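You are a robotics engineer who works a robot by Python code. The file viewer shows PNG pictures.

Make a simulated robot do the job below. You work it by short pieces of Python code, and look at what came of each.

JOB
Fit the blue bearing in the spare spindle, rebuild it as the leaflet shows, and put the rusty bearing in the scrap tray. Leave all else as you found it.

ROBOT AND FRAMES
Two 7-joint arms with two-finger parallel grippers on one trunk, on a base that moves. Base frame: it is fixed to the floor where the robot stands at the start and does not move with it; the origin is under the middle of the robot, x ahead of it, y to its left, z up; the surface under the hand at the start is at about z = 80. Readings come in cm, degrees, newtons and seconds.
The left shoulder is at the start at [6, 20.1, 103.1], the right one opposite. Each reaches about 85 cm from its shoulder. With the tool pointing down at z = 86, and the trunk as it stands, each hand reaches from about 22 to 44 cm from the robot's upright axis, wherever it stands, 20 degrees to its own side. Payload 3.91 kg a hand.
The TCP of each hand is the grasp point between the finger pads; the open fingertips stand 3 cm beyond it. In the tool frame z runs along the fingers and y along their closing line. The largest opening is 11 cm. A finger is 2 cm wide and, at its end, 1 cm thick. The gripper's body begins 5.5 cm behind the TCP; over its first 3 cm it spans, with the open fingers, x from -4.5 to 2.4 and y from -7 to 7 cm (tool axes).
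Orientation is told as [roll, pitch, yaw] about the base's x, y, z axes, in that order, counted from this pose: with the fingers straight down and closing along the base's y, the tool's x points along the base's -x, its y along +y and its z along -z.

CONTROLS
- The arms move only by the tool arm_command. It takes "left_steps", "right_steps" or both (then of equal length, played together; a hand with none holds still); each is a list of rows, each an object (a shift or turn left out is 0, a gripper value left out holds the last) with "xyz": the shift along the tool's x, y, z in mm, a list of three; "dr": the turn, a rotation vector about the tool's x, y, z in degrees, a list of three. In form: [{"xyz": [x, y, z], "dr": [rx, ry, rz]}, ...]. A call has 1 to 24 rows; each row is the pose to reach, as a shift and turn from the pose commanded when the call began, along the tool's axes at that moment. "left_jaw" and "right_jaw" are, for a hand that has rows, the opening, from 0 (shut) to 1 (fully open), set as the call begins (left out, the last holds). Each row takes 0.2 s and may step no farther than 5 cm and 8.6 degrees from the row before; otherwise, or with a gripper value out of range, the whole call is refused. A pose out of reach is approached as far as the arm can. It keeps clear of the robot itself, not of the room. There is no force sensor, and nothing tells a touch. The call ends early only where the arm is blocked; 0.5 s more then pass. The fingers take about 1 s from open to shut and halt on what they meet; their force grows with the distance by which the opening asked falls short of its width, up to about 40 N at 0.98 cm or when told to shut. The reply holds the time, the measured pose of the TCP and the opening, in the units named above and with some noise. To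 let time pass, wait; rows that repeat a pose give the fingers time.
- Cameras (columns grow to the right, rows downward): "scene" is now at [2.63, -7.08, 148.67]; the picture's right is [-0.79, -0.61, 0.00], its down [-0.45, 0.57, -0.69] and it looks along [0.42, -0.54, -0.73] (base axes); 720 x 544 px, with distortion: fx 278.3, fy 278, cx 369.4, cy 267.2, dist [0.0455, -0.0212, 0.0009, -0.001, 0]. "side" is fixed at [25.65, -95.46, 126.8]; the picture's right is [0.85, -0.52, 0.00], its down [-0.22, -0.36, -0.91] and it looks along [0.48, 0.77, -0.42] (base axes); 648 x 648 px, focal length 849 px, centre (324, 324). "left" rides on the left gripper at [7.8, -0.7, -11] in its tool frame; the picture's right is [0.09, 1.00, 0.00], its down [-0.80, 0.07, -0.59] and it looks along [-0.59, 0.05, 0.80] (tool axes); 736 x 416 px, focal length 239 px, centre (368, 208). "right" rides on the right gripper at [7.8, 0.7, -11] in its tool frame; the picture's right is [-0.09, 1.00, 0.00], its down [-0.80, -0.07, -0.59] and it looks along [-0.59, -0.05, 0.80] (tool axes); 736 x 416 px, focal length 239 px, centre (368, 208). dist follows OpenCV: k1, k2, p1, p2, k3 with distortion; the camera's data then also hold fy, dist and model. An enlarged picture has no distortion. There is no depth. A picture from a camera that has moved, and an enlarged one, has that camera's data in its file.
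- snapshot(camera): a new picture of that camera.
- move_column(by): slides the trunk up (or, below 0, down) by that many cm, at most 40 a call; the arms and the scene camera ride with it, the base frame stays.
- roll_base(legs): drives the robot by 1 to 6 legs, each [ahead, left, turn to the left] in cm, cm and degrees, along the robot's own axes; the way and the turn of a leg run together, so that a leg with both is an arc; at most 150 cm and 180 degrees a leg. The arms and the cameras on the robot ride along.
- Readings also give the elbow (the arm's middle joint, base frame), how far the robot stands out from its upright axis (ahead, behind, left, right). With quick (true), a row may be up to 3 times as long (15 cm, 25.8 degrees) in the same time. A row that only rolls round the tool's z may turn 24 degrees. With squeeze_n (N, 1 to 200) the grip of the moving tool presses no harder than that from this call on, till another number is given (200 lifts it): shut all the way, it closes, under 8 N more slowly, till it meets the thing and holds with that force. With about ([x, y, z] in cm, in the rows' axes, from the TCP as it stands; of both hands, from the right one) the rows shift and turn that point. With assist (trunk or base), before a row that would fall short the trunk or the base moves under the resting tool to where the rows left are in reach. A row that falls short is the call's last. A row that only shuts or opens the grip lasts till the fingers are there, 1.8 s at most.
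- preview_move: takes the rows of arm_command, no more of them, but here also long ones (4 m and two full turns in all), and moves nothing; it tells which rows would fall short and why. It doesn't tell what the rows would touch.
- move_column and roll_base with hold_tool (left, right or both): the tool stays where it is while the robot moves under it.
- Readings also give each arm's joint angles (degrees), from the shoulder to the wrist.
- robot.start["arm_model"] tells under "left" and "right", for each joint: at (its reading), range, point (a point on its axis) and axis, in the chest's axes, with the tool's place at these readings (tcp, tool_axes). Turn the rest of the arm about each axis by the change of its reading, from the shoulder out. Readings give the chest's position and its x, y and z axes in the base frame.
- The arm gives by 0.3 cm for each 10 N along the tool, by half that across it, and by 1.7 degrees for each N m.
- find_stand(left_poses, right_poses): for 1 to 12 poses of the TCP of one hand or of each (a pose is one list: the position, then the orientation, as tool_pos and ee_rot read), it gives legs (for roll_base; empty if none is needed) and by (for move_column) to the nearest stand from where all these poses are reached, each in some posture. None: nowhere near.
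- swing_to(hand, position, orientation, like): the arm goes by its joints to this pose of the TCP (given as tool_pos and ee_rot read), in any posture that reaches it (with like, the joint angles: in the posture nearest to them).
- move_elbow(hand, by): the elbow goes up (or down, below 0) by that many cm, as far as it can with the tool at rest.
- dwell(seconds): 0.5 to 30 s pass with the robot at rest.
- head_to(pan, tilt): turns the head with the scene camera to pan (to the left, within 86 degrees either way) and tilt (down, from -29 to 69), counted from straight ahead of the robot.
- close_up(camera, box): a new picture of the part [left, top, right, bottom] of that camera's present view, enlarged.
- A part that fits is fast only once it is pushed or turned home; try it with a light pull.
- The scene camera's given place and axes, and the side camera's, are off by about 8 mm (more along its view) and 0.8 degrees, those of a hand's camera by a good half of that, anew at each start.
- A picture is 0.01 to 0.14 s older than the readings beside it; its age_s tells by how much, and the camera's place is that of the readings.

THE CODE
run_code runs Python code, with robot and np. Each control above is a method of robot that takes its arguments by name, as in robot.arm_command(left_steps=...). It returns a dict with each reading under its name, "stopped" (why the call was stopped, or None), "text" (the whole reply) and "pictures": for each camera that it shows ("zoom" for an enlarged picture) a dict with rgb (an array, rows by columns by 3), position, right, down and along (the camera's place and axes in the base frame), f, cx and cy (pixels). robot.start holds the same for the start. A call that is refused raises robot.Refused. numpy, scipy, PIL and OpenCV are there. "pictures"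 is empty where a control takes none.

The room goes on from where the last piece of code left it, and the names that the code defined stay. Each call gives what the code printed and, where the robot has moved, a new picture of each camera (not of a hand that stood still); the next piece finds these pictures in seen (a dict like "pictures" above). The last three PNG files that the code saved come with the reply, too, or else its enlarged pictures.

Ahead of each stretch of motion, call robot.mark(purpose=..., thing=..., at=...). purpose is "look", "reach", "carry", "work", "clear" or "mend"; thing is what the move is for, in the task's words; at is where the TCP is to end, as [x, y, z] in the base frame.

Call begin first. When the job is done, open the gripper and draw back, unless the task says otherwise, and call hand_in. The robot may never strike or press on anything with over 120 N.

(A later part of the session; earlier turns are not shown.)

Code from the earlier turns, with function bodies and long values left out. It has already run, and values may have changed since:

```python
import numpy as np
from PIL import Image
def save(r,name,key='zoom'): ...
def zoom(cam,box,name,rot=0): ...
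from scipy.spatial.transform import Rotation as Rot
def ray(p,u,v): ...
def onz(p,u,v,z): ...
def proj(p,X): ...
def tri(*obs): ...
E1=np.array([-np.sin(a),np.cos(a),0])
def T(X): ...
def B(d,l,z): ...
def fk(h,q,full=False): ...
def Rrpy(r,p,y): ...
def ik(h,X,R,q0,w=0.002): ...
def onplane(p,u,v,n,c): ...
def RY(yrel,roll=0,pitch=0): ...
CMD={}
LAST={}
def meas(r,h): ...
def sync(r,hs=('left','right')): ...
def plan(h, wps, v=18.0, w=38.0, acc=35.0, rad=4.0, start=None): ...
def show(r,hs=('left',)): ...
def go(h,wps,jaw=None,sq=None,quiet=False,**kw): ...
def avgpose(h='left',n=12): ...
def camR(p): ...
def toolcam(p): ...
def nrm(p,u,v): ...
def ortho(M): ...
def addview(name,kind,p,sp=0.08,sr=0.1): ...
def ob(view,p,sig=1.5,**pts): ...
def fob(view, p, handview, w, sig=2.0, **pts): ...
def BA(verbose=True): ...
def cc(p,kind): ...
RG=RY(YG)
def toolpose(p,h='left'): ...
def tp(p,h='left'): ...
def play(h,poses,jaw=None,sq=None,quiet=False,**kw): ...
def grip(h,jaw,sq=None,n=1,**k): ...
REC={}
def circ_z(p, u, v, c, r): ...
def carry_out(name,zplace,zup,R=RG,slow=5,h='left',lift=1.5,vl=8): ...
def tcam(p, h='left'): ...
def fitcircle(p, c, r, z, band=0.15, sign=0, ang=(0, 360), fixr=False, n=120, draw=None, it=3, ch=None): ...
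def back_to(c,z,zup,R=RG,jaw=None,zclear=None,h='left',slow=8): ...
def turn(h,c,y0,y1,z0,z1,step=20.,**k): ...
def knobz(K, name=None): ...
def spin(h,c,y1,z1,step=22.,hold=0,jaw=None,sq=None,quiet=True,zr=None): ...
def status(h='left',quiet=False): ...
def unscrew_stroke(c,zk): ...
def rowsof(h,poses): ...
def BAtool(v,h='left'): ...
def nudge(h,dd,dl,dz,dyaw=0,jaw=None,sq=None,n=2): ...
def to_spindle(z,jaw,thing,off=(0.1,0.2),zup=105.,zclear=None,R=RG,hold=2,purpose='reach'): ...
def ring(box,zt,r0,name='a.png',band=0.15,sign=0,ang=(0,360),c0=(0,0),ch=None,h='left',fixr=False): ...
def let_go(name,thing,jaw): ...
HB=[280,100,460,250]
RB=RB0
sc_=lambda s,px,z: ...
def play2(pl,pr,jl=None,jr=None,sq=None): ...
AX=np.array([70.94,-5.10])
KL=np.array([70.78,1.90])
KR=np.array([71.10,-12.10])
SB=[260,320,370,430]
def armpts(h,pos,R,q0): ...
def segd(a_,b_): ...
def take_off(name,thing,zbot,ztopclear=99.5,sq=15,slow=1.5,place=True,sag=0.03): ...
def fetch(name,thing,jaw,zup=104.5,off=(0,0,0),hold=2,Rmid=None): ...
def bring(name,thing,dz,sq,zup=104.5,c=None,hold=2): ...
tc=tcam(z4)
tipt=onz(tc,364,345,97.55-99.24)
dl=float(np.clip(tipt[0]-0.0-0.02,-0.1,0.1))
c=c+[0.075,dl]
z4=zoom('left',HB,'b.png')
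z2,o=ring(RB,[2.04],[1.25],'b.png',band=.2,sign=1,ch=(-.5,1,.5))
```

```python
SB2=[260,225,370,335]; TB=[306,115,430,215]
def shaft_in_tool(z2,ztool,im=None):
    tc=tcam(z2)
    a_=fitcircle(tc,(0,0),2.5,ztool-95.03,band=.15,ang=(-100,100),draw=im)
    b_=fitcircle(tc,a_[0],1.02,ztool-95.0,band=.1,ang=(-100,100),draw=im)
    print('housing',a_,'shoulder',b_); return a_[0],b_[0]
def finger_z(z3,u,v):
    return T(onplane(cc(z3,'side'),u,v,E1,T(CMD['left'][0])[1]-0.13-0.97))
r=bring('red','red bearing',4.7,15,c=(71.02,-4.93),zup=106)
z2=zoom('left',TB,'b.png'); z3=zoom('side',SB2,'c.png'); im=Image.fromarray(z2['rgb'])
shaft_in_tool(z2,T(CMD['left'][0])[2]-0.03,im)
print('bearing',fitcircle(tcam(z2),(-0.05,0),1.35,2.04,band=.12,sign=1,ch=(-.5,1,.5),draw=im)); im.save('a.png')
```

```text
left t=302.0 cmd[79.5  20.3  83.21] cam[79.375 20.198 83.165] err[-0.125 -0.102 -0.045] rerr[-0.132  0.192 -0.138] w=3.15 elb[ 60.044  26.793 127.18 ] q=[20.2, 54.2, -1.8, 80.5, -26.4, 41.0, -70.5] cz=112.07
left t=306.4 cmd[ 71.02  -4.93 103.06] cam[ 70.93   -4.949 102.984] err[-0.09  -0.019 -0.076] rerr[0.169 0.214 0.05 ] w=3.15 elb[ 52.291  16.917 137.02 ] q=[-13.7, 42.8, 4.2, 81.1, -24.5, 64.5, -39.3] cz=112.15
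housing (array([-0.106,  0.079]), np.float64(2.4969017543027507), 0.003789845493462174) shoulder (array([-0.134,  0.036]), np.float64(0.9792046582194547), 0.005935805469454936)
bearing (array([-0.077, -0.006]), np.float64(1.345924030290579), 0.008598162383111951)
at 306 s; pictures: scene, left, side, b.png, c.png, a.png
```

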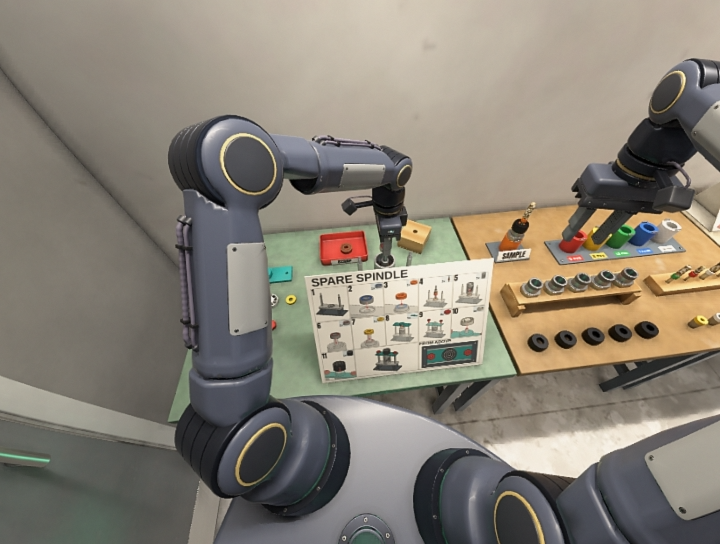

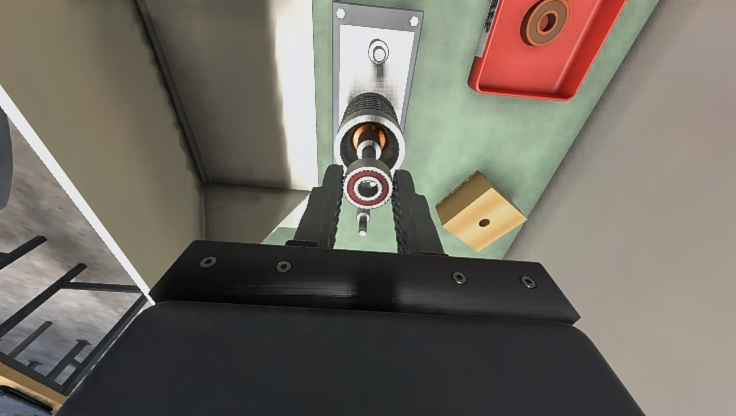

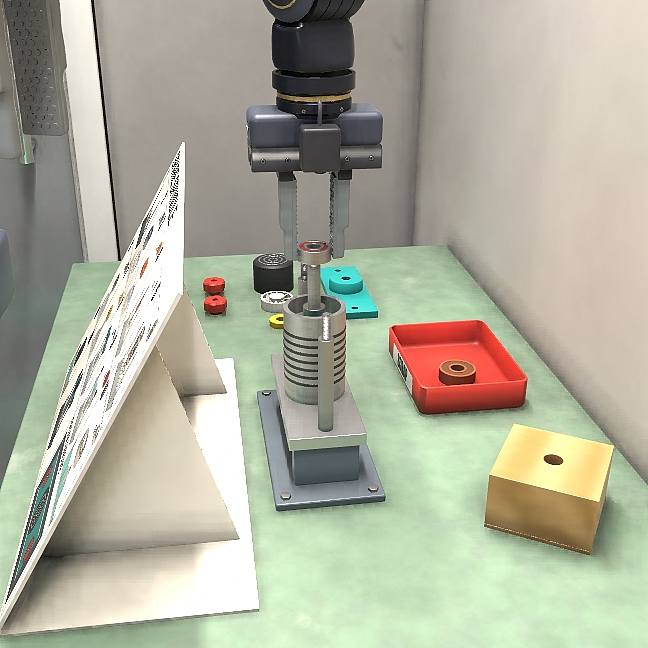

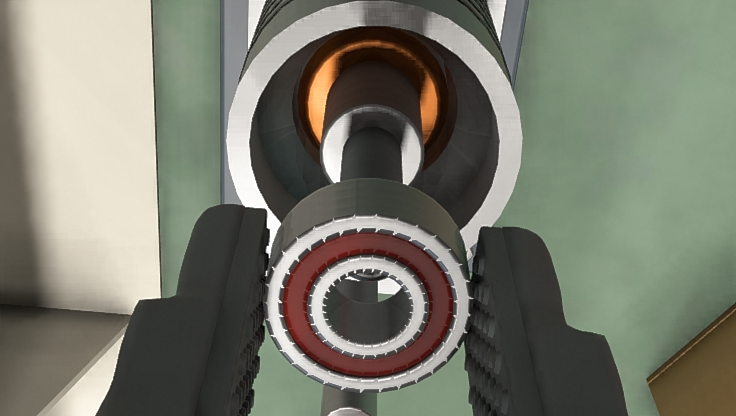

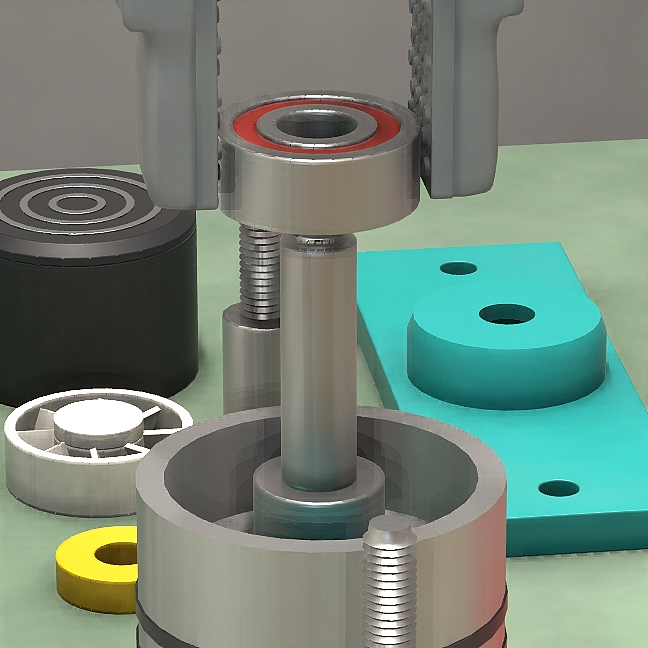

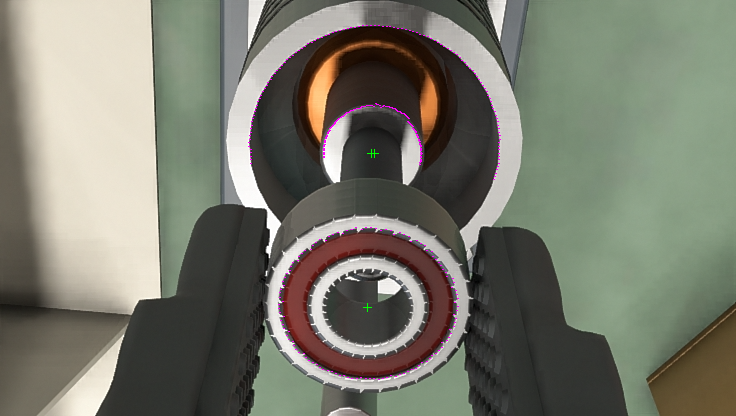

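```python
def slide_on(c,zmid,zend,v1=1.5,v2=4):
    r=go('left',[(B(*c,zmid),None)],v=v1)
    X,_=meas(r,'left'); e=(X[2]+LAST['left'][0][2])/2-zmid
    if e>0.3: print('BLOCKED',e); return False
    go('left',[(B(*c,zend+0.5),None,v2),(B(*c,zend),None,2)],v=v2); return True
c=T(CMD['left'][0])[:2]+[0.01,-0.04]
ok=slide_on(c,101.7,98.3)
z2=zoom('left',RB,'b.png'); z3=zoom('side',[260,230,370,340],'c.png'); Image.fromarray(REC['red']['hold']['rgb']).save('a.png')
```

```text
left t=307.7 cmd[ 71.03  -4.97 101.7 ] cam[ 70.949  -5.034 101.734] err[-0.081 -0.064  0.034] rerr[0.099 0.17  0.052] w=3.15 elb[ 52.882  16.021 136.69 ] q=[-13.4, 44.0, 3.9, 81.9, -24.9, 62.6, -38.9] cz=112.15
left t=309.2 cmd[71.03 -4.97 98.3 ] cam[70.967 -5.118 98.283] err[-0.063 -0.148 -0.017] rerr[0.177 0.224 0.094] w=3.15 elb[ 54.181  15.478 135.65 ] q=[-12.6, 47.0, 3.2, 83.2, -25.8, 58.1, -38.2] cz=112.15
at 309 s; pictures: scene, left, side, b.png, c.png, a.png
```

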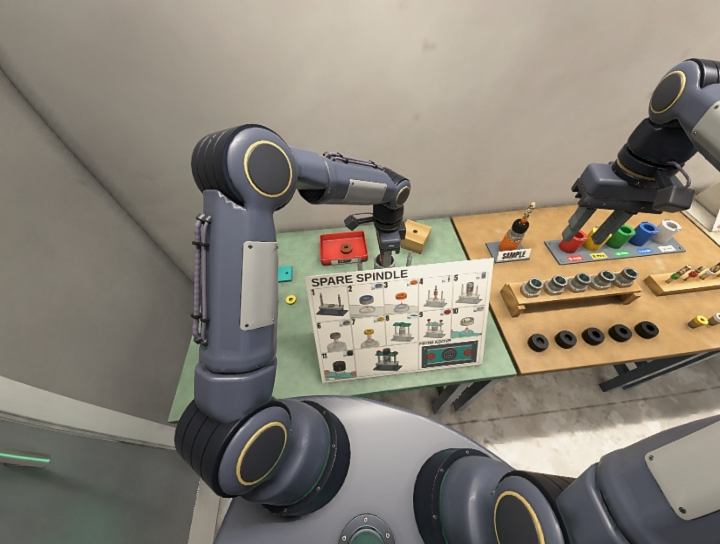

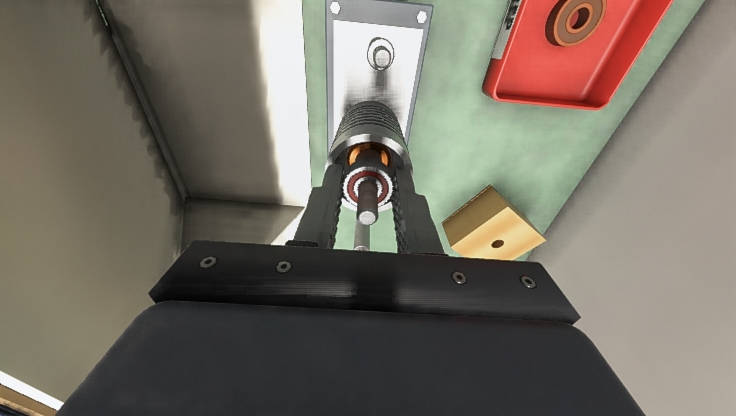

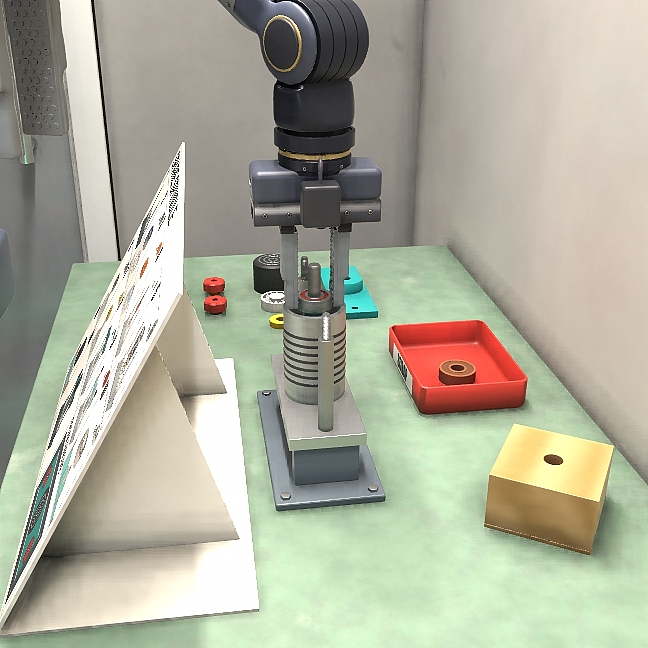

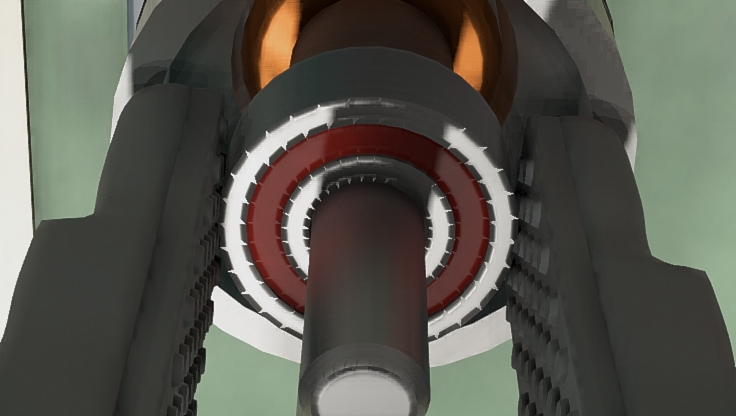

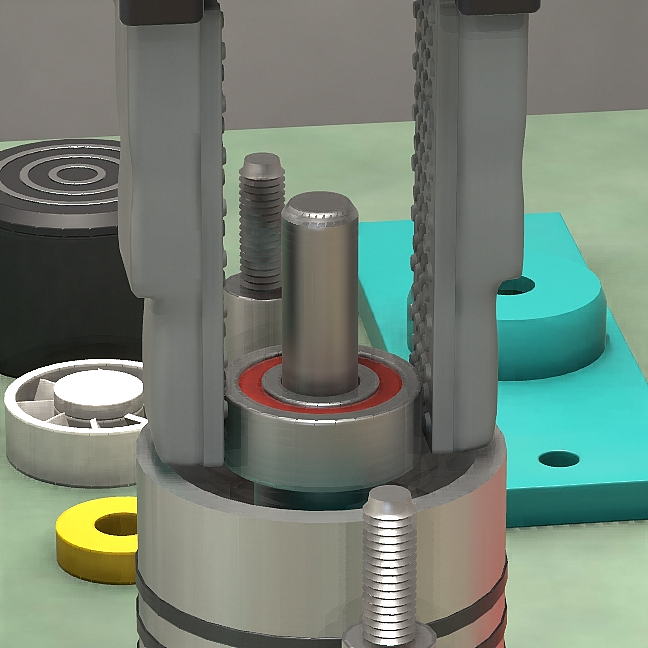

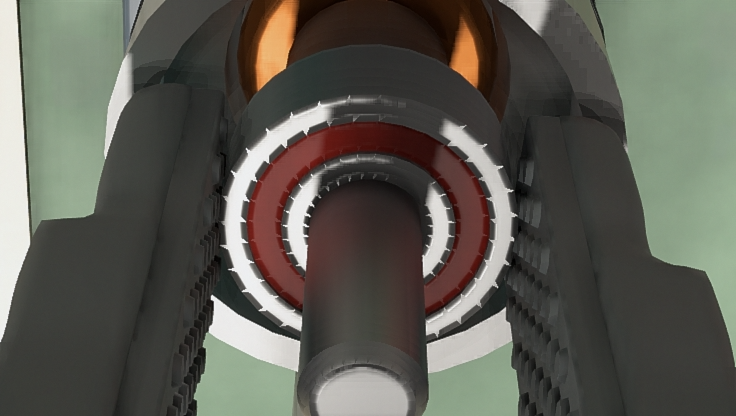

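```python
robot.mark(purpose='clear',thing='red bearing',at=list(B(*AX,104)))
r=grip('left',4.7)
r=fetch('yel','yellow spacer',4.7,zup=105)
z2,o=ring(RB,[2.36],[0.66],'b.png',band=.2,sign=1)
for k in ('pic',): print(k,fitcircle(tcam(REC['yel'][k]),(0,0),0.66,2.36,band=.2,sign=1))
z3=zoom('side',[260,230,370,340],'c.png')
```

```text
left t=309.9 cmd[71.03 -4.97 98.3 ] cam[70.973 -5.038 98.085] err[-0.057 -0.068 -0.215] rerr[0.3   0.294 0.02 ] w=4.72 elb[ 54.008  15.52  135.41 ] q=[-12.6, 47.1, 3.1, 83.3, -25.8, 58.1, -38.2] cz=112.15
left t=313.8 cmd[70.   24.   83.13] cam[69.792 23.824 83.182] err[-0.208 -0.176  0.052] rerr[0.041 0.137 0.053] w=4.72 elb[ 56.478  28.737 131.61 ] q=[21.7, 44.7, -6.8, 103.2, -30.7, 26.6, -67.8] cz=112.06
ring z=2.36 c=[0.026 0.055] r=0.638 res=0.002
pic (array([-0.026,  0.016]), np.float64(0.6359222736782236), 0.0013310906945043777)
at 314 s; pictures: scene, left, side, b.png, c.png
```

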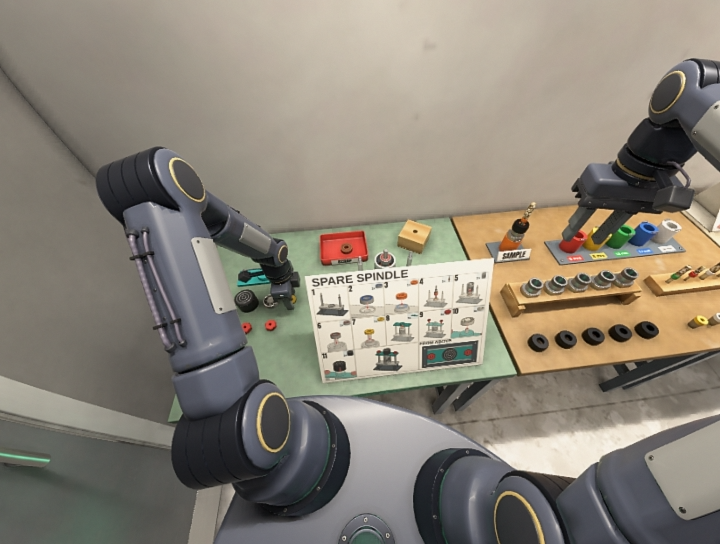

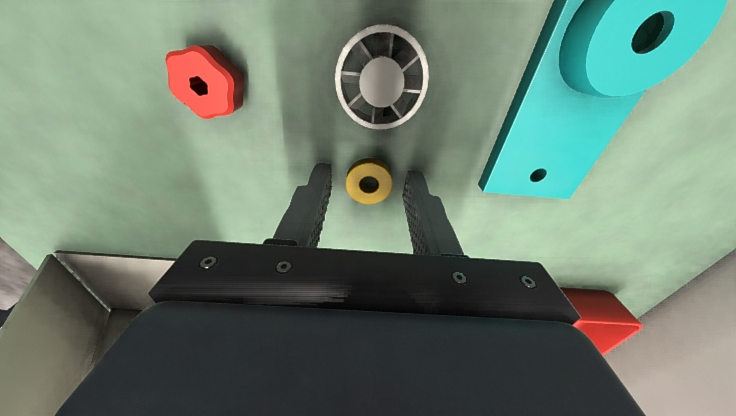

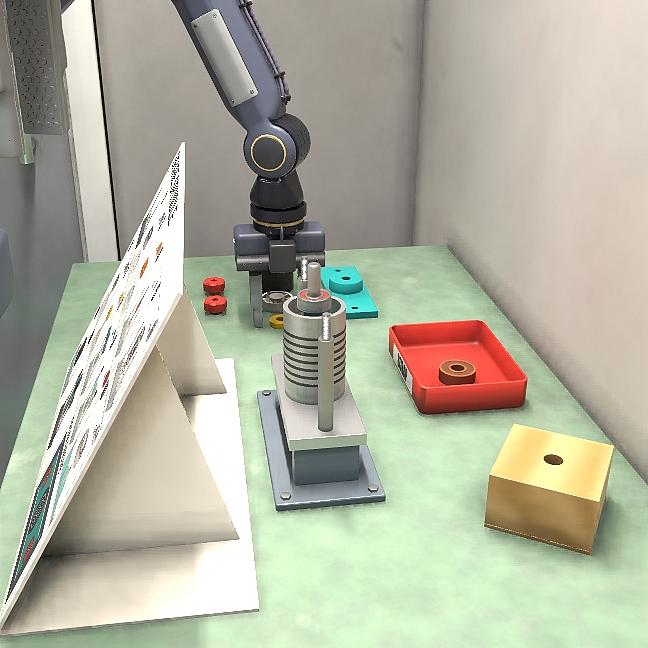

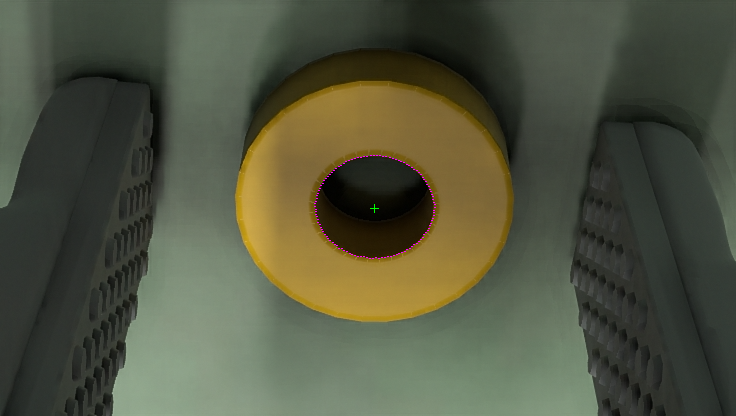

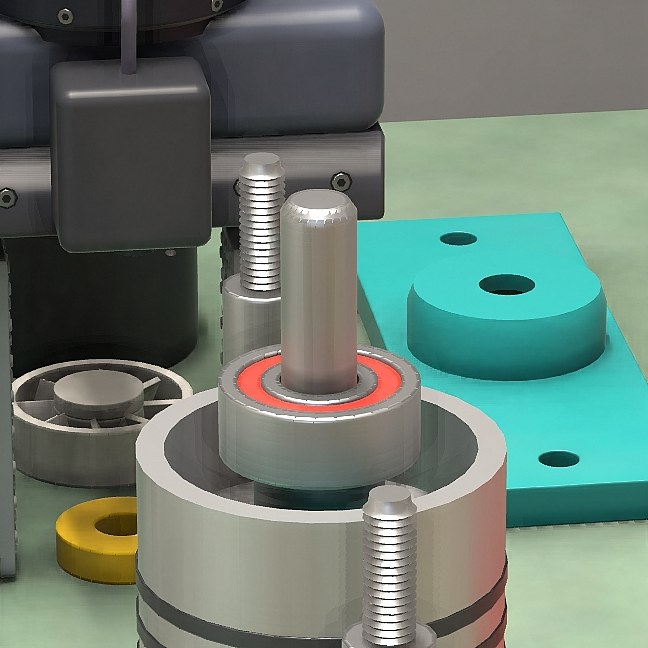

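```python
r=bring('yel','yellow spacer',3.5,15,c=(71.03,-5.03),zup=106)
z2=zoom('left',TB,'b.png'); z3=zoom('side',SB2,'c.png'); im=Image.fromarray(z2['rgb'])
zt=T(CMD['left'][0])[2]-0.05; tc=tcam(z2)
print('housing',fitcircle(tc,(0,0),2.5,zt-95.03,band=.15,ang=(-100,100),draw=im))
print('red',fitcircle(tc,(0,0),1.35,zt-96.24,band=.12,sign=1,ch=(-.5,1,.5),ang=(-85,85),draw=im))
print('spacer',fitcircle(tc,(0,0),0.66,2.36,band=.1,draw=im,ang=(60,300)),fitcircle(tc,(0,0),1.5,2.36,band=.1,draw=im,ang=(110,250))); im.save('a.png')
```

```text
left t=316.1 cmd[70.   24.   83.13] cam[69.848 23.861 83.204] err[-0.152 -0.139  0.074] rerr[0.035 0.05  0.066] w=2.92 elb[ 56.478  28.737 131.61 ] q=[21.8, 44.7, -6.7, 103.2, -30.7, 26.6, -67.9] cz=112.06
left t=320.4 cmd[ 71.03  -5.03 102.98] cam[ 70.957  -5.083 102.852] err[-0.073 -0.053 -0.128] rerr[-0.284 -0.212  0.057] w=2.92 elb[ 52.115  16.651 137.31 ] q=[-14.4, 42.8, 3.1, 81.4, -23.8, 63.6, -39.5] cz=112.09
housing (array([0.116, 0.031]), np.float64(2.4991276561045157), 0.003056170166402694)
red (array([-0.06, -0.01]), np.float64(1.377153767242737), 0.01438671585453477)
spacer (array([ 0.009, -0.001]), np.float64(0.6381852769369645), 0.002613878435819672) (array([ 0.008, -0.001]), np.float64(1.4931766843526073), 0.003400075663099855)
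at 320 s; pictures: scene, left, side, b.png, c.png, a.png
```

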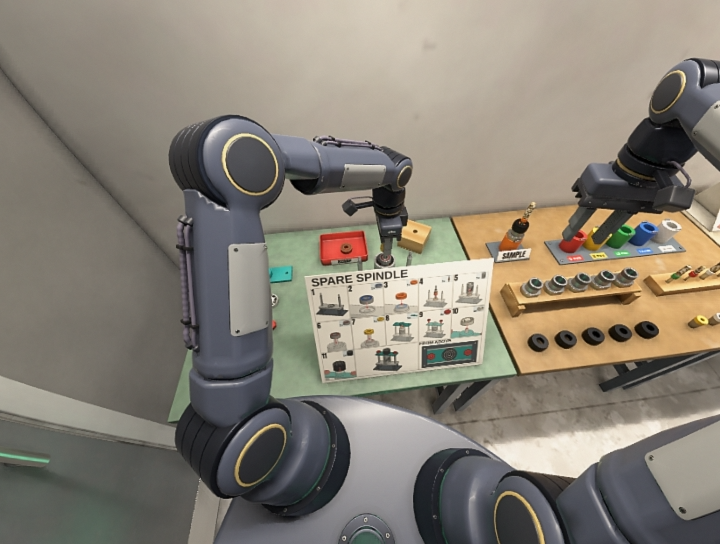

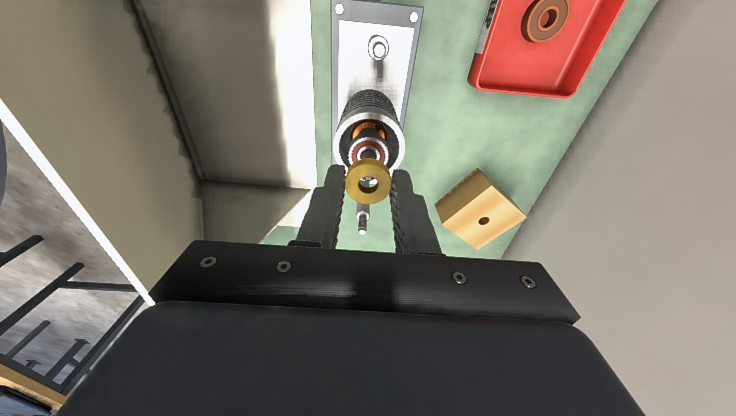

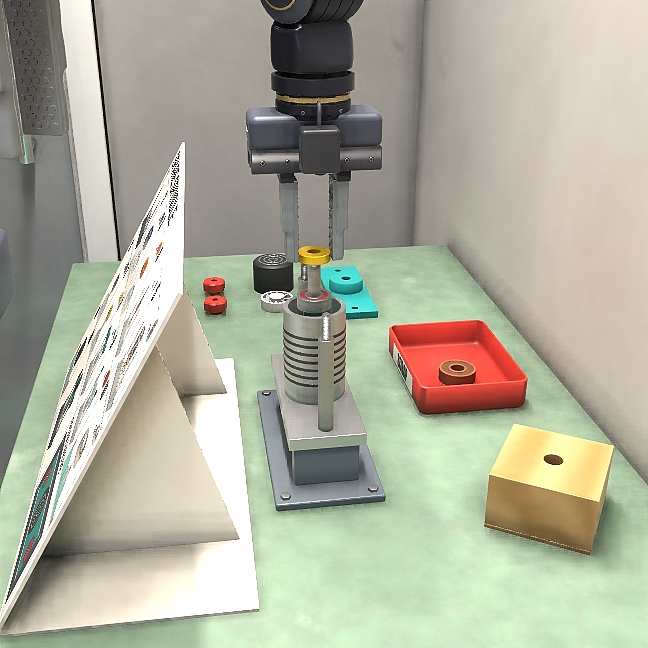

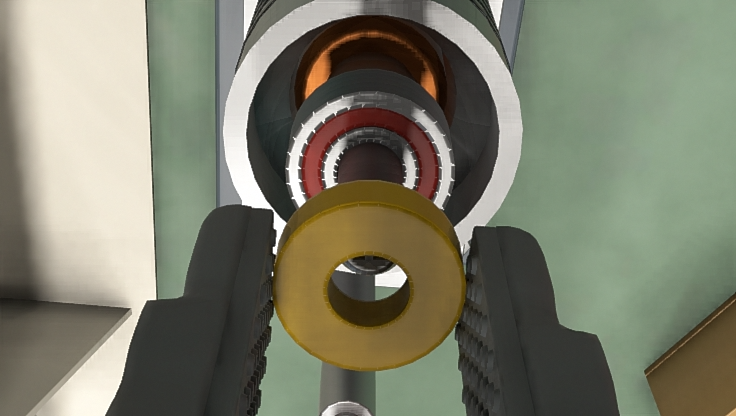

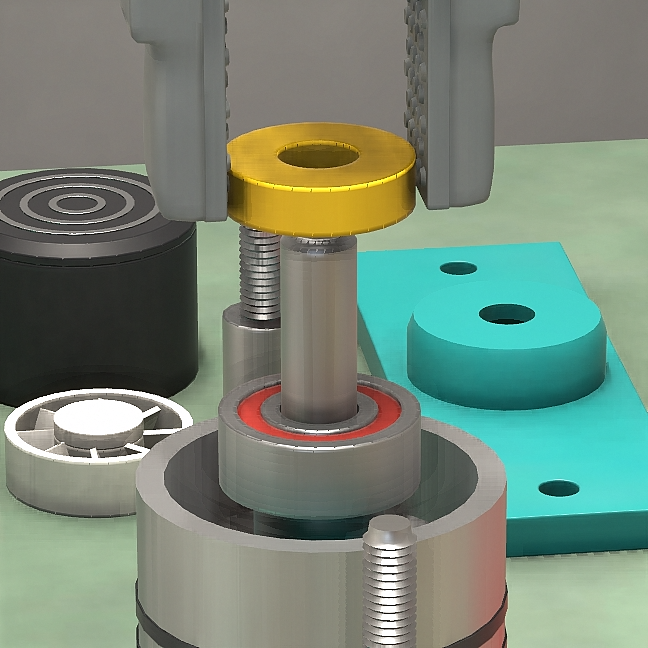

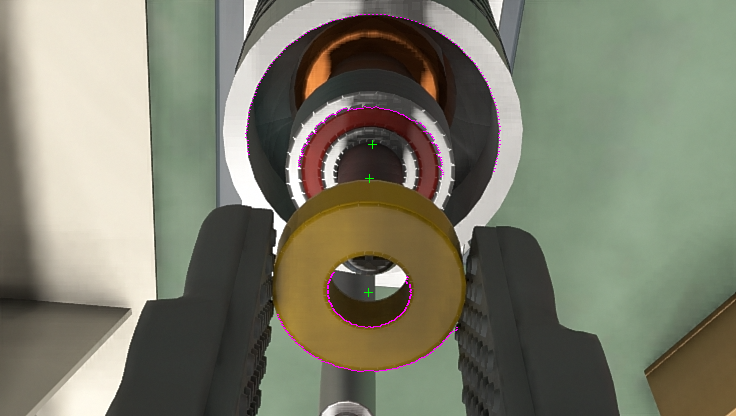

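```python
far=onz(tc,369,274.5,102.9-99.08); print(far, finger_z(z3,227,220))
dx=float(np.clip(0.5*((far[0]+0.6)+0.08)-0.01,-0.1,0.1)); print(dx)
c=T(CMD['left'][0])[:2]+[-0.03,dx]
ok=slide_on(c,101.7,99.43)
z2=zoom('left',RB,'b.png'); z3=zoom('side',[260,230,370,340],'c.png')
```

```text
[-0.513  0.037  3.82 ] [69.395 -6.13  99.859]
0.07340023441755232
left t=322.1 cmd[ 71.     -4.957 101.7  ] cam[ 70.935  -4.959 101.626] err[-0.065 -0.002 -0.074] rerr[-0.043 -0.027  0.166] w=2.92 elb[ 52.74   15.924 137.05 ] q=[-14.1, 43.8, 2.9, 82.2, -24.1, 61.9, -39.3] cz=112.09
left t=323.2 cmd[71.    -4.957 99.43 ] cam[70.978 -4.928 99.372] err[-0.022  0.029 -0.058] rerr[-0.093  0.044  0.076] w=2.92 elb[ 53.128  15.331 136.44 ] q=[-13.5, 45.6, 2.4, 83.3, -24.7, 58.9, -38.9] cz=112.1
at 323 s; pictures: scene, left, side, b.png, c.png
```

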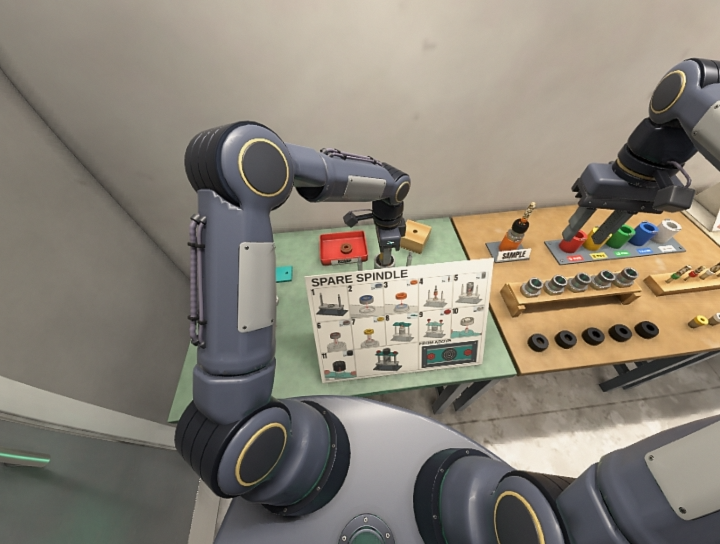

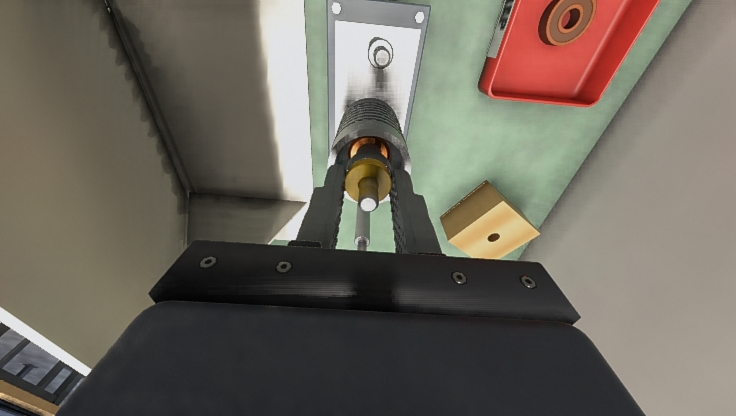

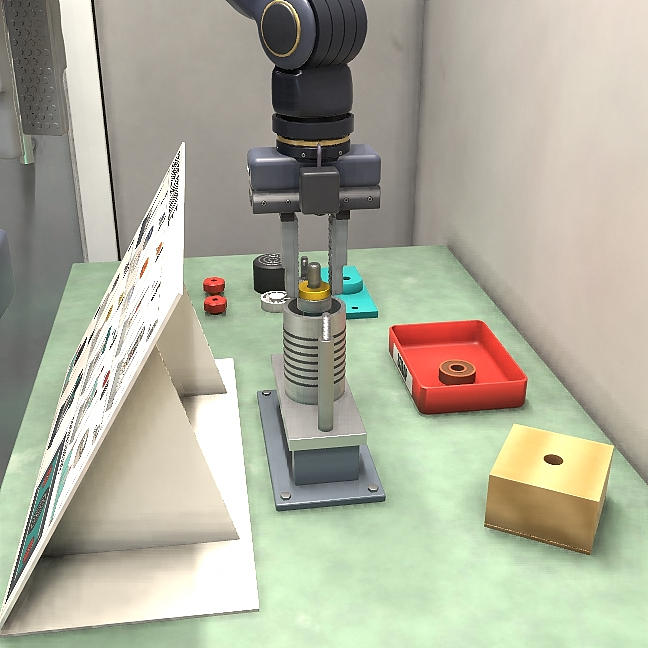

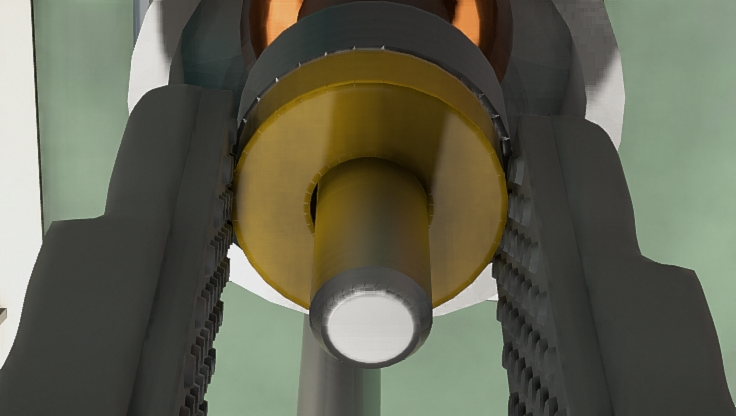

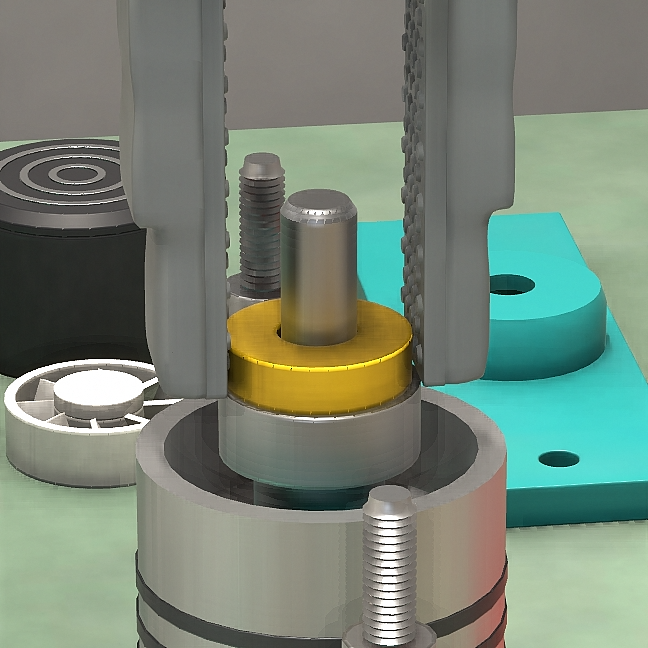

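```python
robot.mark(purpose='clear',thing='yellow spacer',at=list(B(*AX,104)))
r=grip('left',4.5)
r=fetch('plate','teal top plate',7.4,zup=105,off=(0,0,-0.06))
PA=[320,160,444,240]; PB=[305,0,465,90]
zA=zoom('left',PA,'a.png'); zB=zoom('left',PB,'b.png'); z3=zoom('side',[260,230,370,340],'c.png')
def plate_in_tool(zA,zB,dz=0):
    a_=fitcircle(tcam(zA),(0,0),2.25,0.62+dz,band=.15,ang=(-70,70)); h_=fitcircle(tcam(zA),(0,0),0.68,0.62+dz,band=.15,sign=1)
    b_=fitcircle(tcam(zB),(7,0),0.46,2.16+dz,band=.15,sign=1)
    print('boss',a_,'\nhole',h_,'\nstudhole',b_); return h_[0],b_[0]
plate_in_tool(zA,zB); plate_in_tool(REC['plate']['picA'],REC['plate']['picB'],0.09);
```

```text
left t=324.1 cmd[71.    -4.957 99.43 ] cam[70.886 -4.971 99.41 ] err[-0.114 -0.014 -0.02 ] rerr[-0.209 -0.07   0.136] w=4.53 elb[ 53.598  15.554 135.84 ] q=[-13.4, 45.7, 2.4, 83.3, -24.7, 58.8, -38.9] cz=112.09
left t=329.0 cmd[80.   33.   83.11] cam[79.851 32.95  83.095] err[-0.149 -0.05  -0.015] rerr[-0.126  0.133  0.242] w=7.45 elb[ 58.118  33.099 126.8  ] q=[33.5, 51.9, -1.9, 75.4, -21.8, 43.2, -88.3] cz=112.1
boss (array([0.165, 0.007]), np.float64(2.225670390311088), 0.002677589883953946) 
hole (array([0.167, 0.008]), np.float64(0.6690875925997807), 0.0018338744378185723) 
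studhole (array([7.085, 0.055]), np.float64(0.4787359597651579), 0.006729454452723382)
boss (array([ 0.072, -0.02 ]), np.float64(2.2331351605188723), 0.0029798212703500138) 
hole (array([ 0.069, -0.019]), np.float64(0.6723500252512061), 0.0014213880034421034) 
studhole (array([ 7.02 , -0.015]), np.float64(0.4814112092593884), 0.007229108186685623)
at 329 s; pictures: scene, left, side, a.png, b.png, c.png
```

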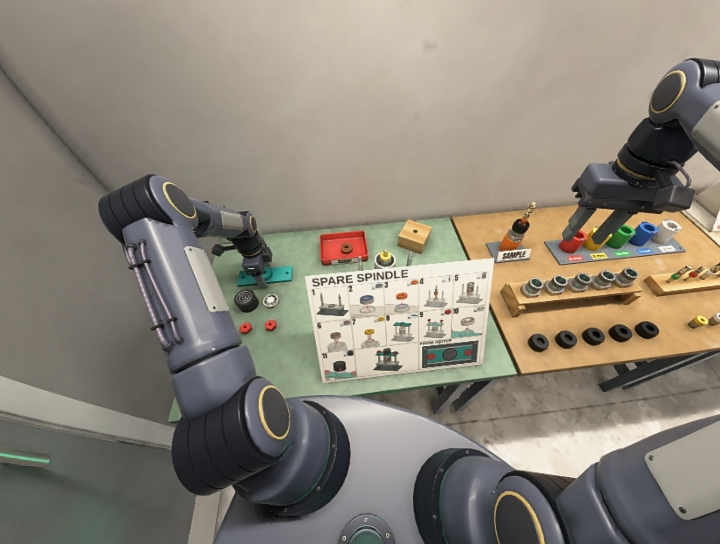

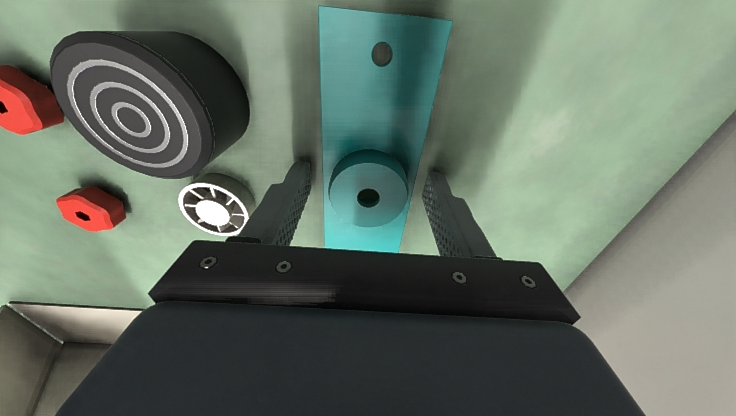

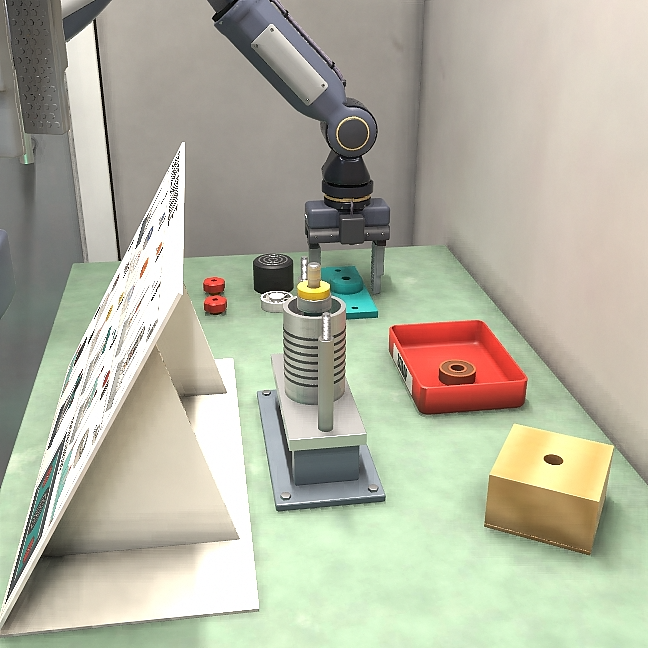

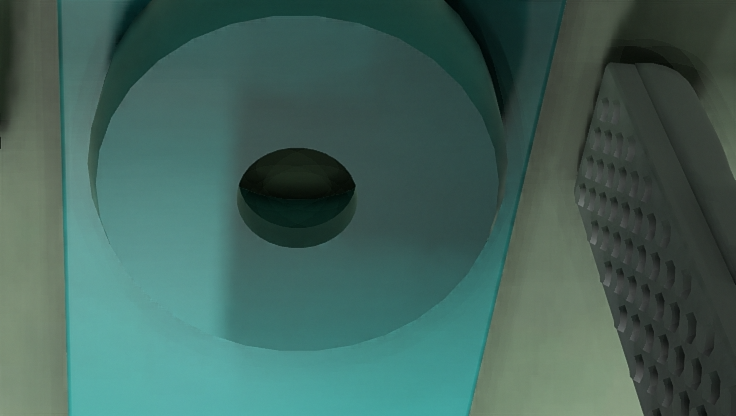

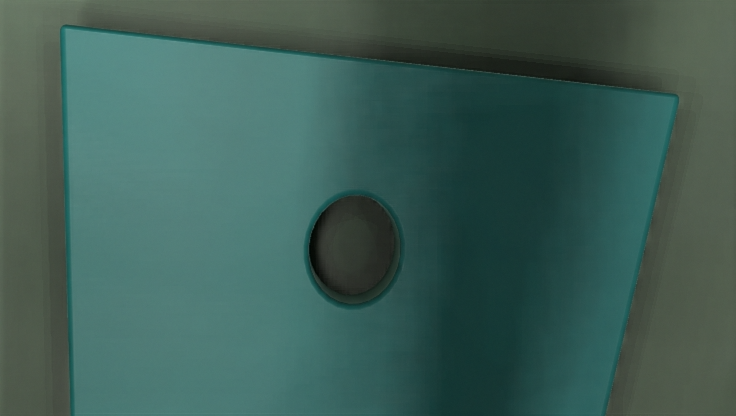

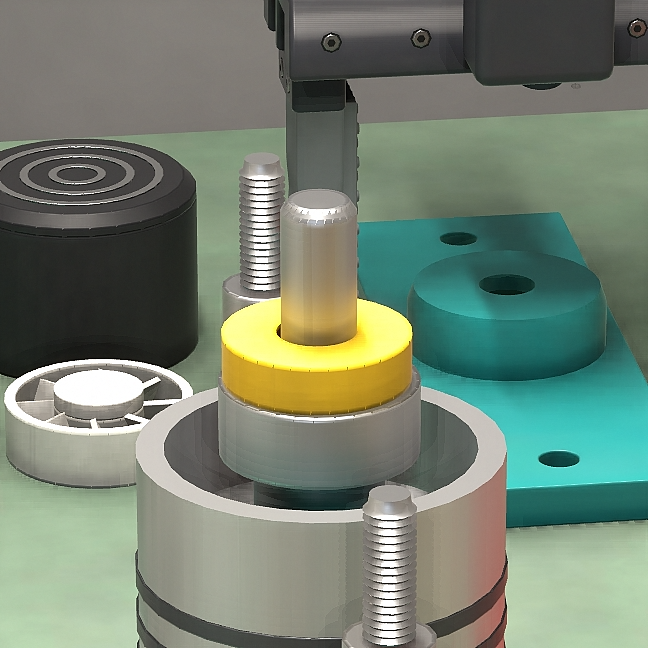

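```python
r=grip('left',0,25)
hA=zoom('left',PA,'a.png'); hB=zoom('left',PB,'b.png'); plate_in_tool(hA,hB,0.11)
p=T(CMD['left'][0]); P1,R1=REC['plate']['pick']; c=np.array([71.04,-4.98])
robot.mark(purpose='carry',thing='teal top plate',at=list(P1))
ps=plan('left',[(B(p[0],p[1],p[2]+1.5),None,8),(B(p[0],p[1],93),None),(B(76,15,106.5),R1),(B(*c,106.5),R1),(B(*c,102.3),R1,8),(B(*c,101.1),R1,4)],rad=2.2)
r=play('left',ps+[ps[-1]]*2)
zA=zoom('left',PA,'a.png'); zB=zoom('left',[330,20,430,90],'b.png'); z3=zoom('side',[265,250,375,360],'c.png')
```

```text
left t=330.4 cmd[80.   33.   83.11] cam[79.842 32.845 83.032] err[-0.158 -0.155 -0.078] rerr[-0.201  0.407 -0.202] w=5.76 elb[ 58.497  33.062 126.61 ] q=[33.7, 52.2, -1.7, 74.8, -21.9, 43.7, -88.9] cz=112.09
boss (array([-0.036, -0.008]), np.float64(2.2694530695340083), 0.0027444002548657753) 
hole (array([-0.035, -0.005]), np.float64(0.6823597671059402), 0.0024170427995609534) 
studhole (array([7.024, 0.006]), np.float64(0.488295424484368), 0.0068577928059953275)
left t=335.7 cmd[ 71.04  -4.98 101.1 ] cam[ 70.956  -5.169 101.126] err[-0.084 -0.189  0.026] rerr[-0.014  0.389 -0.198] w=5.76 elb[ 53.275  16.1   136.35 ] q=[-12.9, 44.6, 4.2, 81.9, -25.1, 61.9, -39.3] cz=111.88
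at 336 s; pictures: scene, left, side, a.png, b.png, c.png
```

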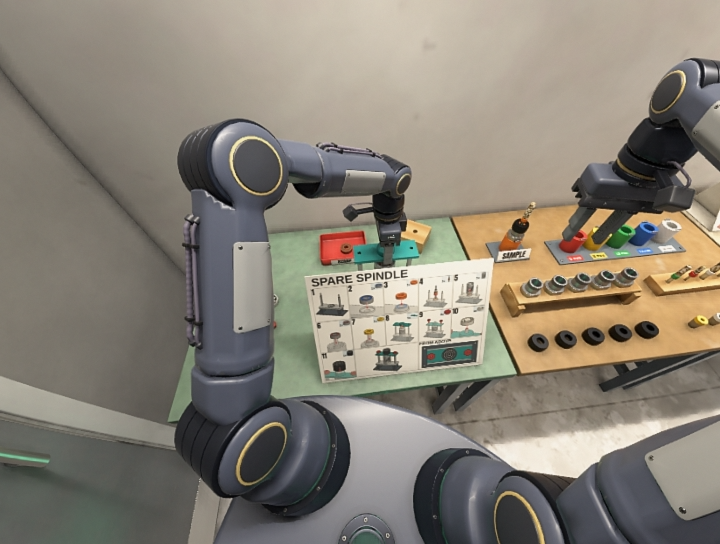

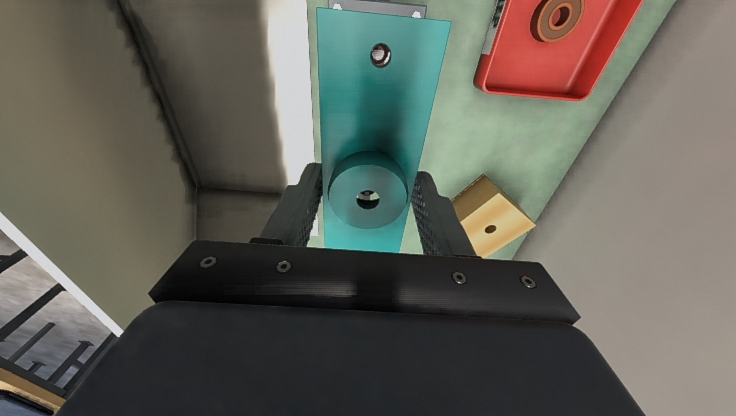

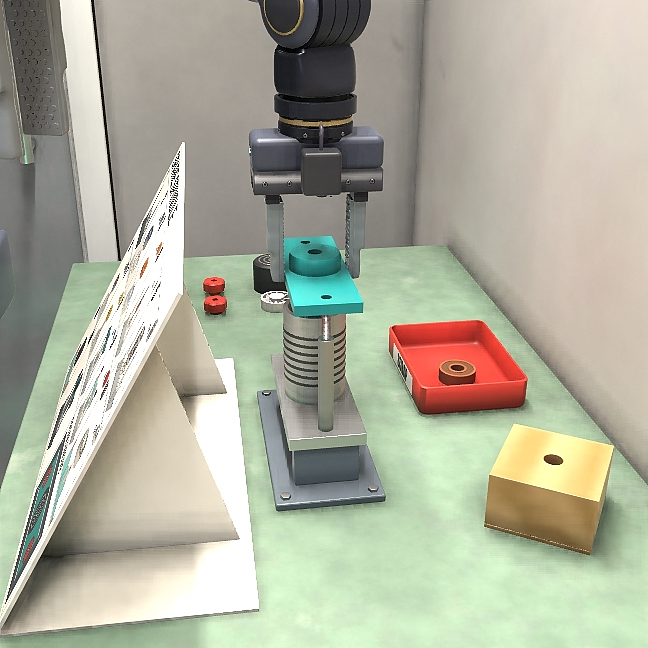

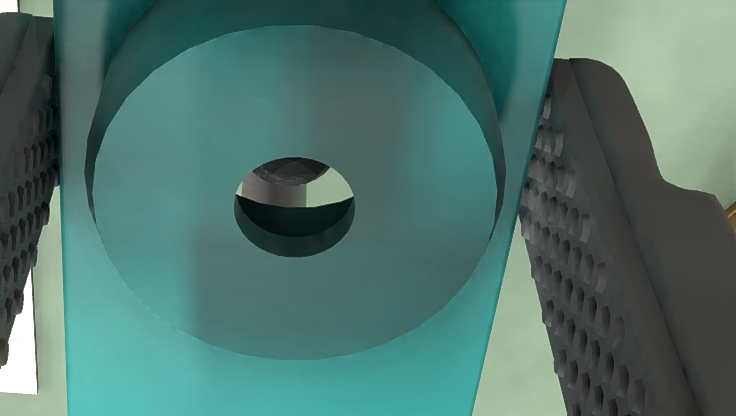

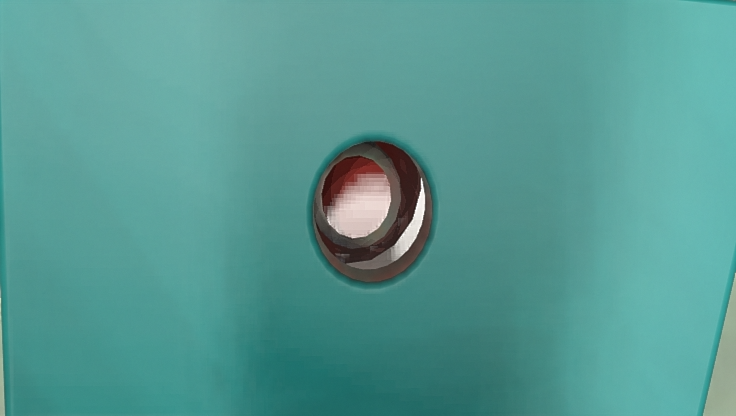

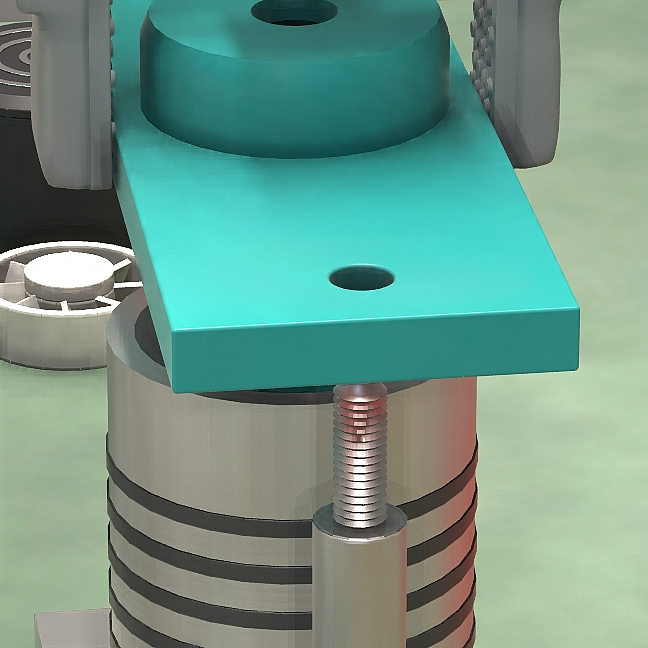

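```python
s3=cc(z3,'side'); hR=T(onplane(s3,362,277,E1,KR[1]-0.1)); sR=T(onplane(s3,360,390,E1,KR[1])); print('near hole',hR,'stud',sR,'plate top',T(onplane(s3,171,332,E1,-13.8)))
zt=hR[2]+2.16
print(zt)
tB=tcam(zB); sl=onz(tB,357,197,zt-97.36); hl=fitcircle(tB,(7,0),0.48,2.16,band=.1,sign=1); print('stud L',sl,'hole',hl)
tA=tcam(zA); print('tip far edge',onz(tA,290,184.5,zt-99.08),'hole',fitcircle(tA,(0,0),0.68,0.62,band=.1,ang=(100,260)))
zf=zoom('side',[265,215,375,325],'a.png')
```

```text
near hole [ 71.114 -12.2    98.95 ] stud [ 71.103 -12.1    97.14 ] plate top [ 68.227 -13.8    98.949]
101.10966933391828
stud L [ 7.06  -0.096  3.75 ] hole (array([7.024, 0.018]), np.float64(0.4698996124967079), 0.011921370867663178)
tip far edge [-0.565 -0.026  2.03 ] hole (array([ 0.04 , -0.009]), np.float64(0.6776832877123833), 0.0014505590894078324)
at 336 s; pictures: a.png
```

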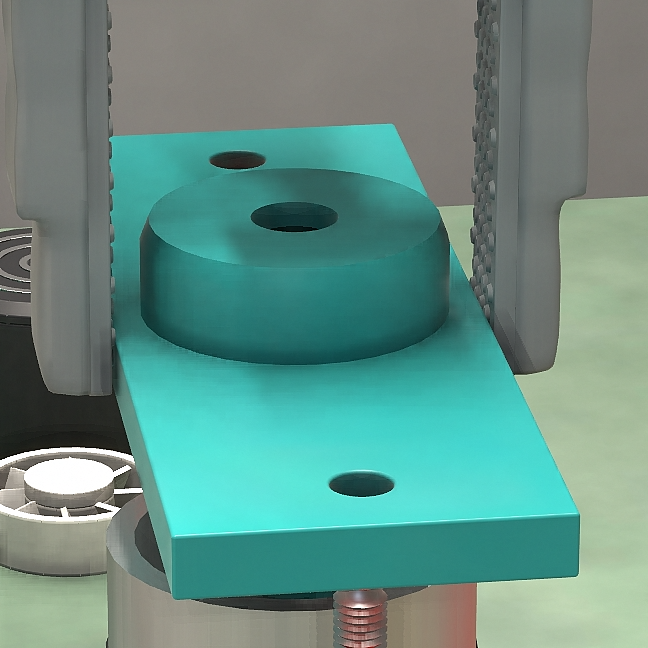

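```python
sf=cc(zf,'side'); print('far hole',T(onplane(sf,238,160,E1,1.87)),'near',T(onplane(sf,362,483,E1,-12.13)),'centre',T(onplane(sf,294,216,E1,-5.13)),KL,KR,AX)
p,R=CMD['left']; R2=Rot.from_euler('z',0.3,degrees=True).as_matrix()@R; c=T(p)[:2]+[-0.055,0.035]
r=go('left',[(B(*c,100.95),R2,1),(B(*c,99.9),R2,1.3)],v=1.3,rad=0.05)
zB=zoom('left',[330,20,430,90],'b.png'); z3=zoom('side',[265,235,375,345],'c.png')
```

```text
far hole [70.886  1.87  98.918] near [ 71.124 -12.13   98.923] centre [ 70.994  -5.13  100.44 ] [70.78  1.9 ] [ 71.1 -12.1] [70.94 -5.1 ]
left t=337.3 cmd[70.985 -4.945 99.9  ] cam[70.851 -5.036 99.806] err[-0.134 -0.091 -0.094] rerr[-0.175 -0.114 -0.085] w=5.76 elb[ 53.236  15.797 136.09 ] q=[-12.9, 45.3, 3.7, 83.2, -25.6, 59.5, -38.2] cz=111.88
at 337 s; pictures: scene, left, side, b.png, c.png
```

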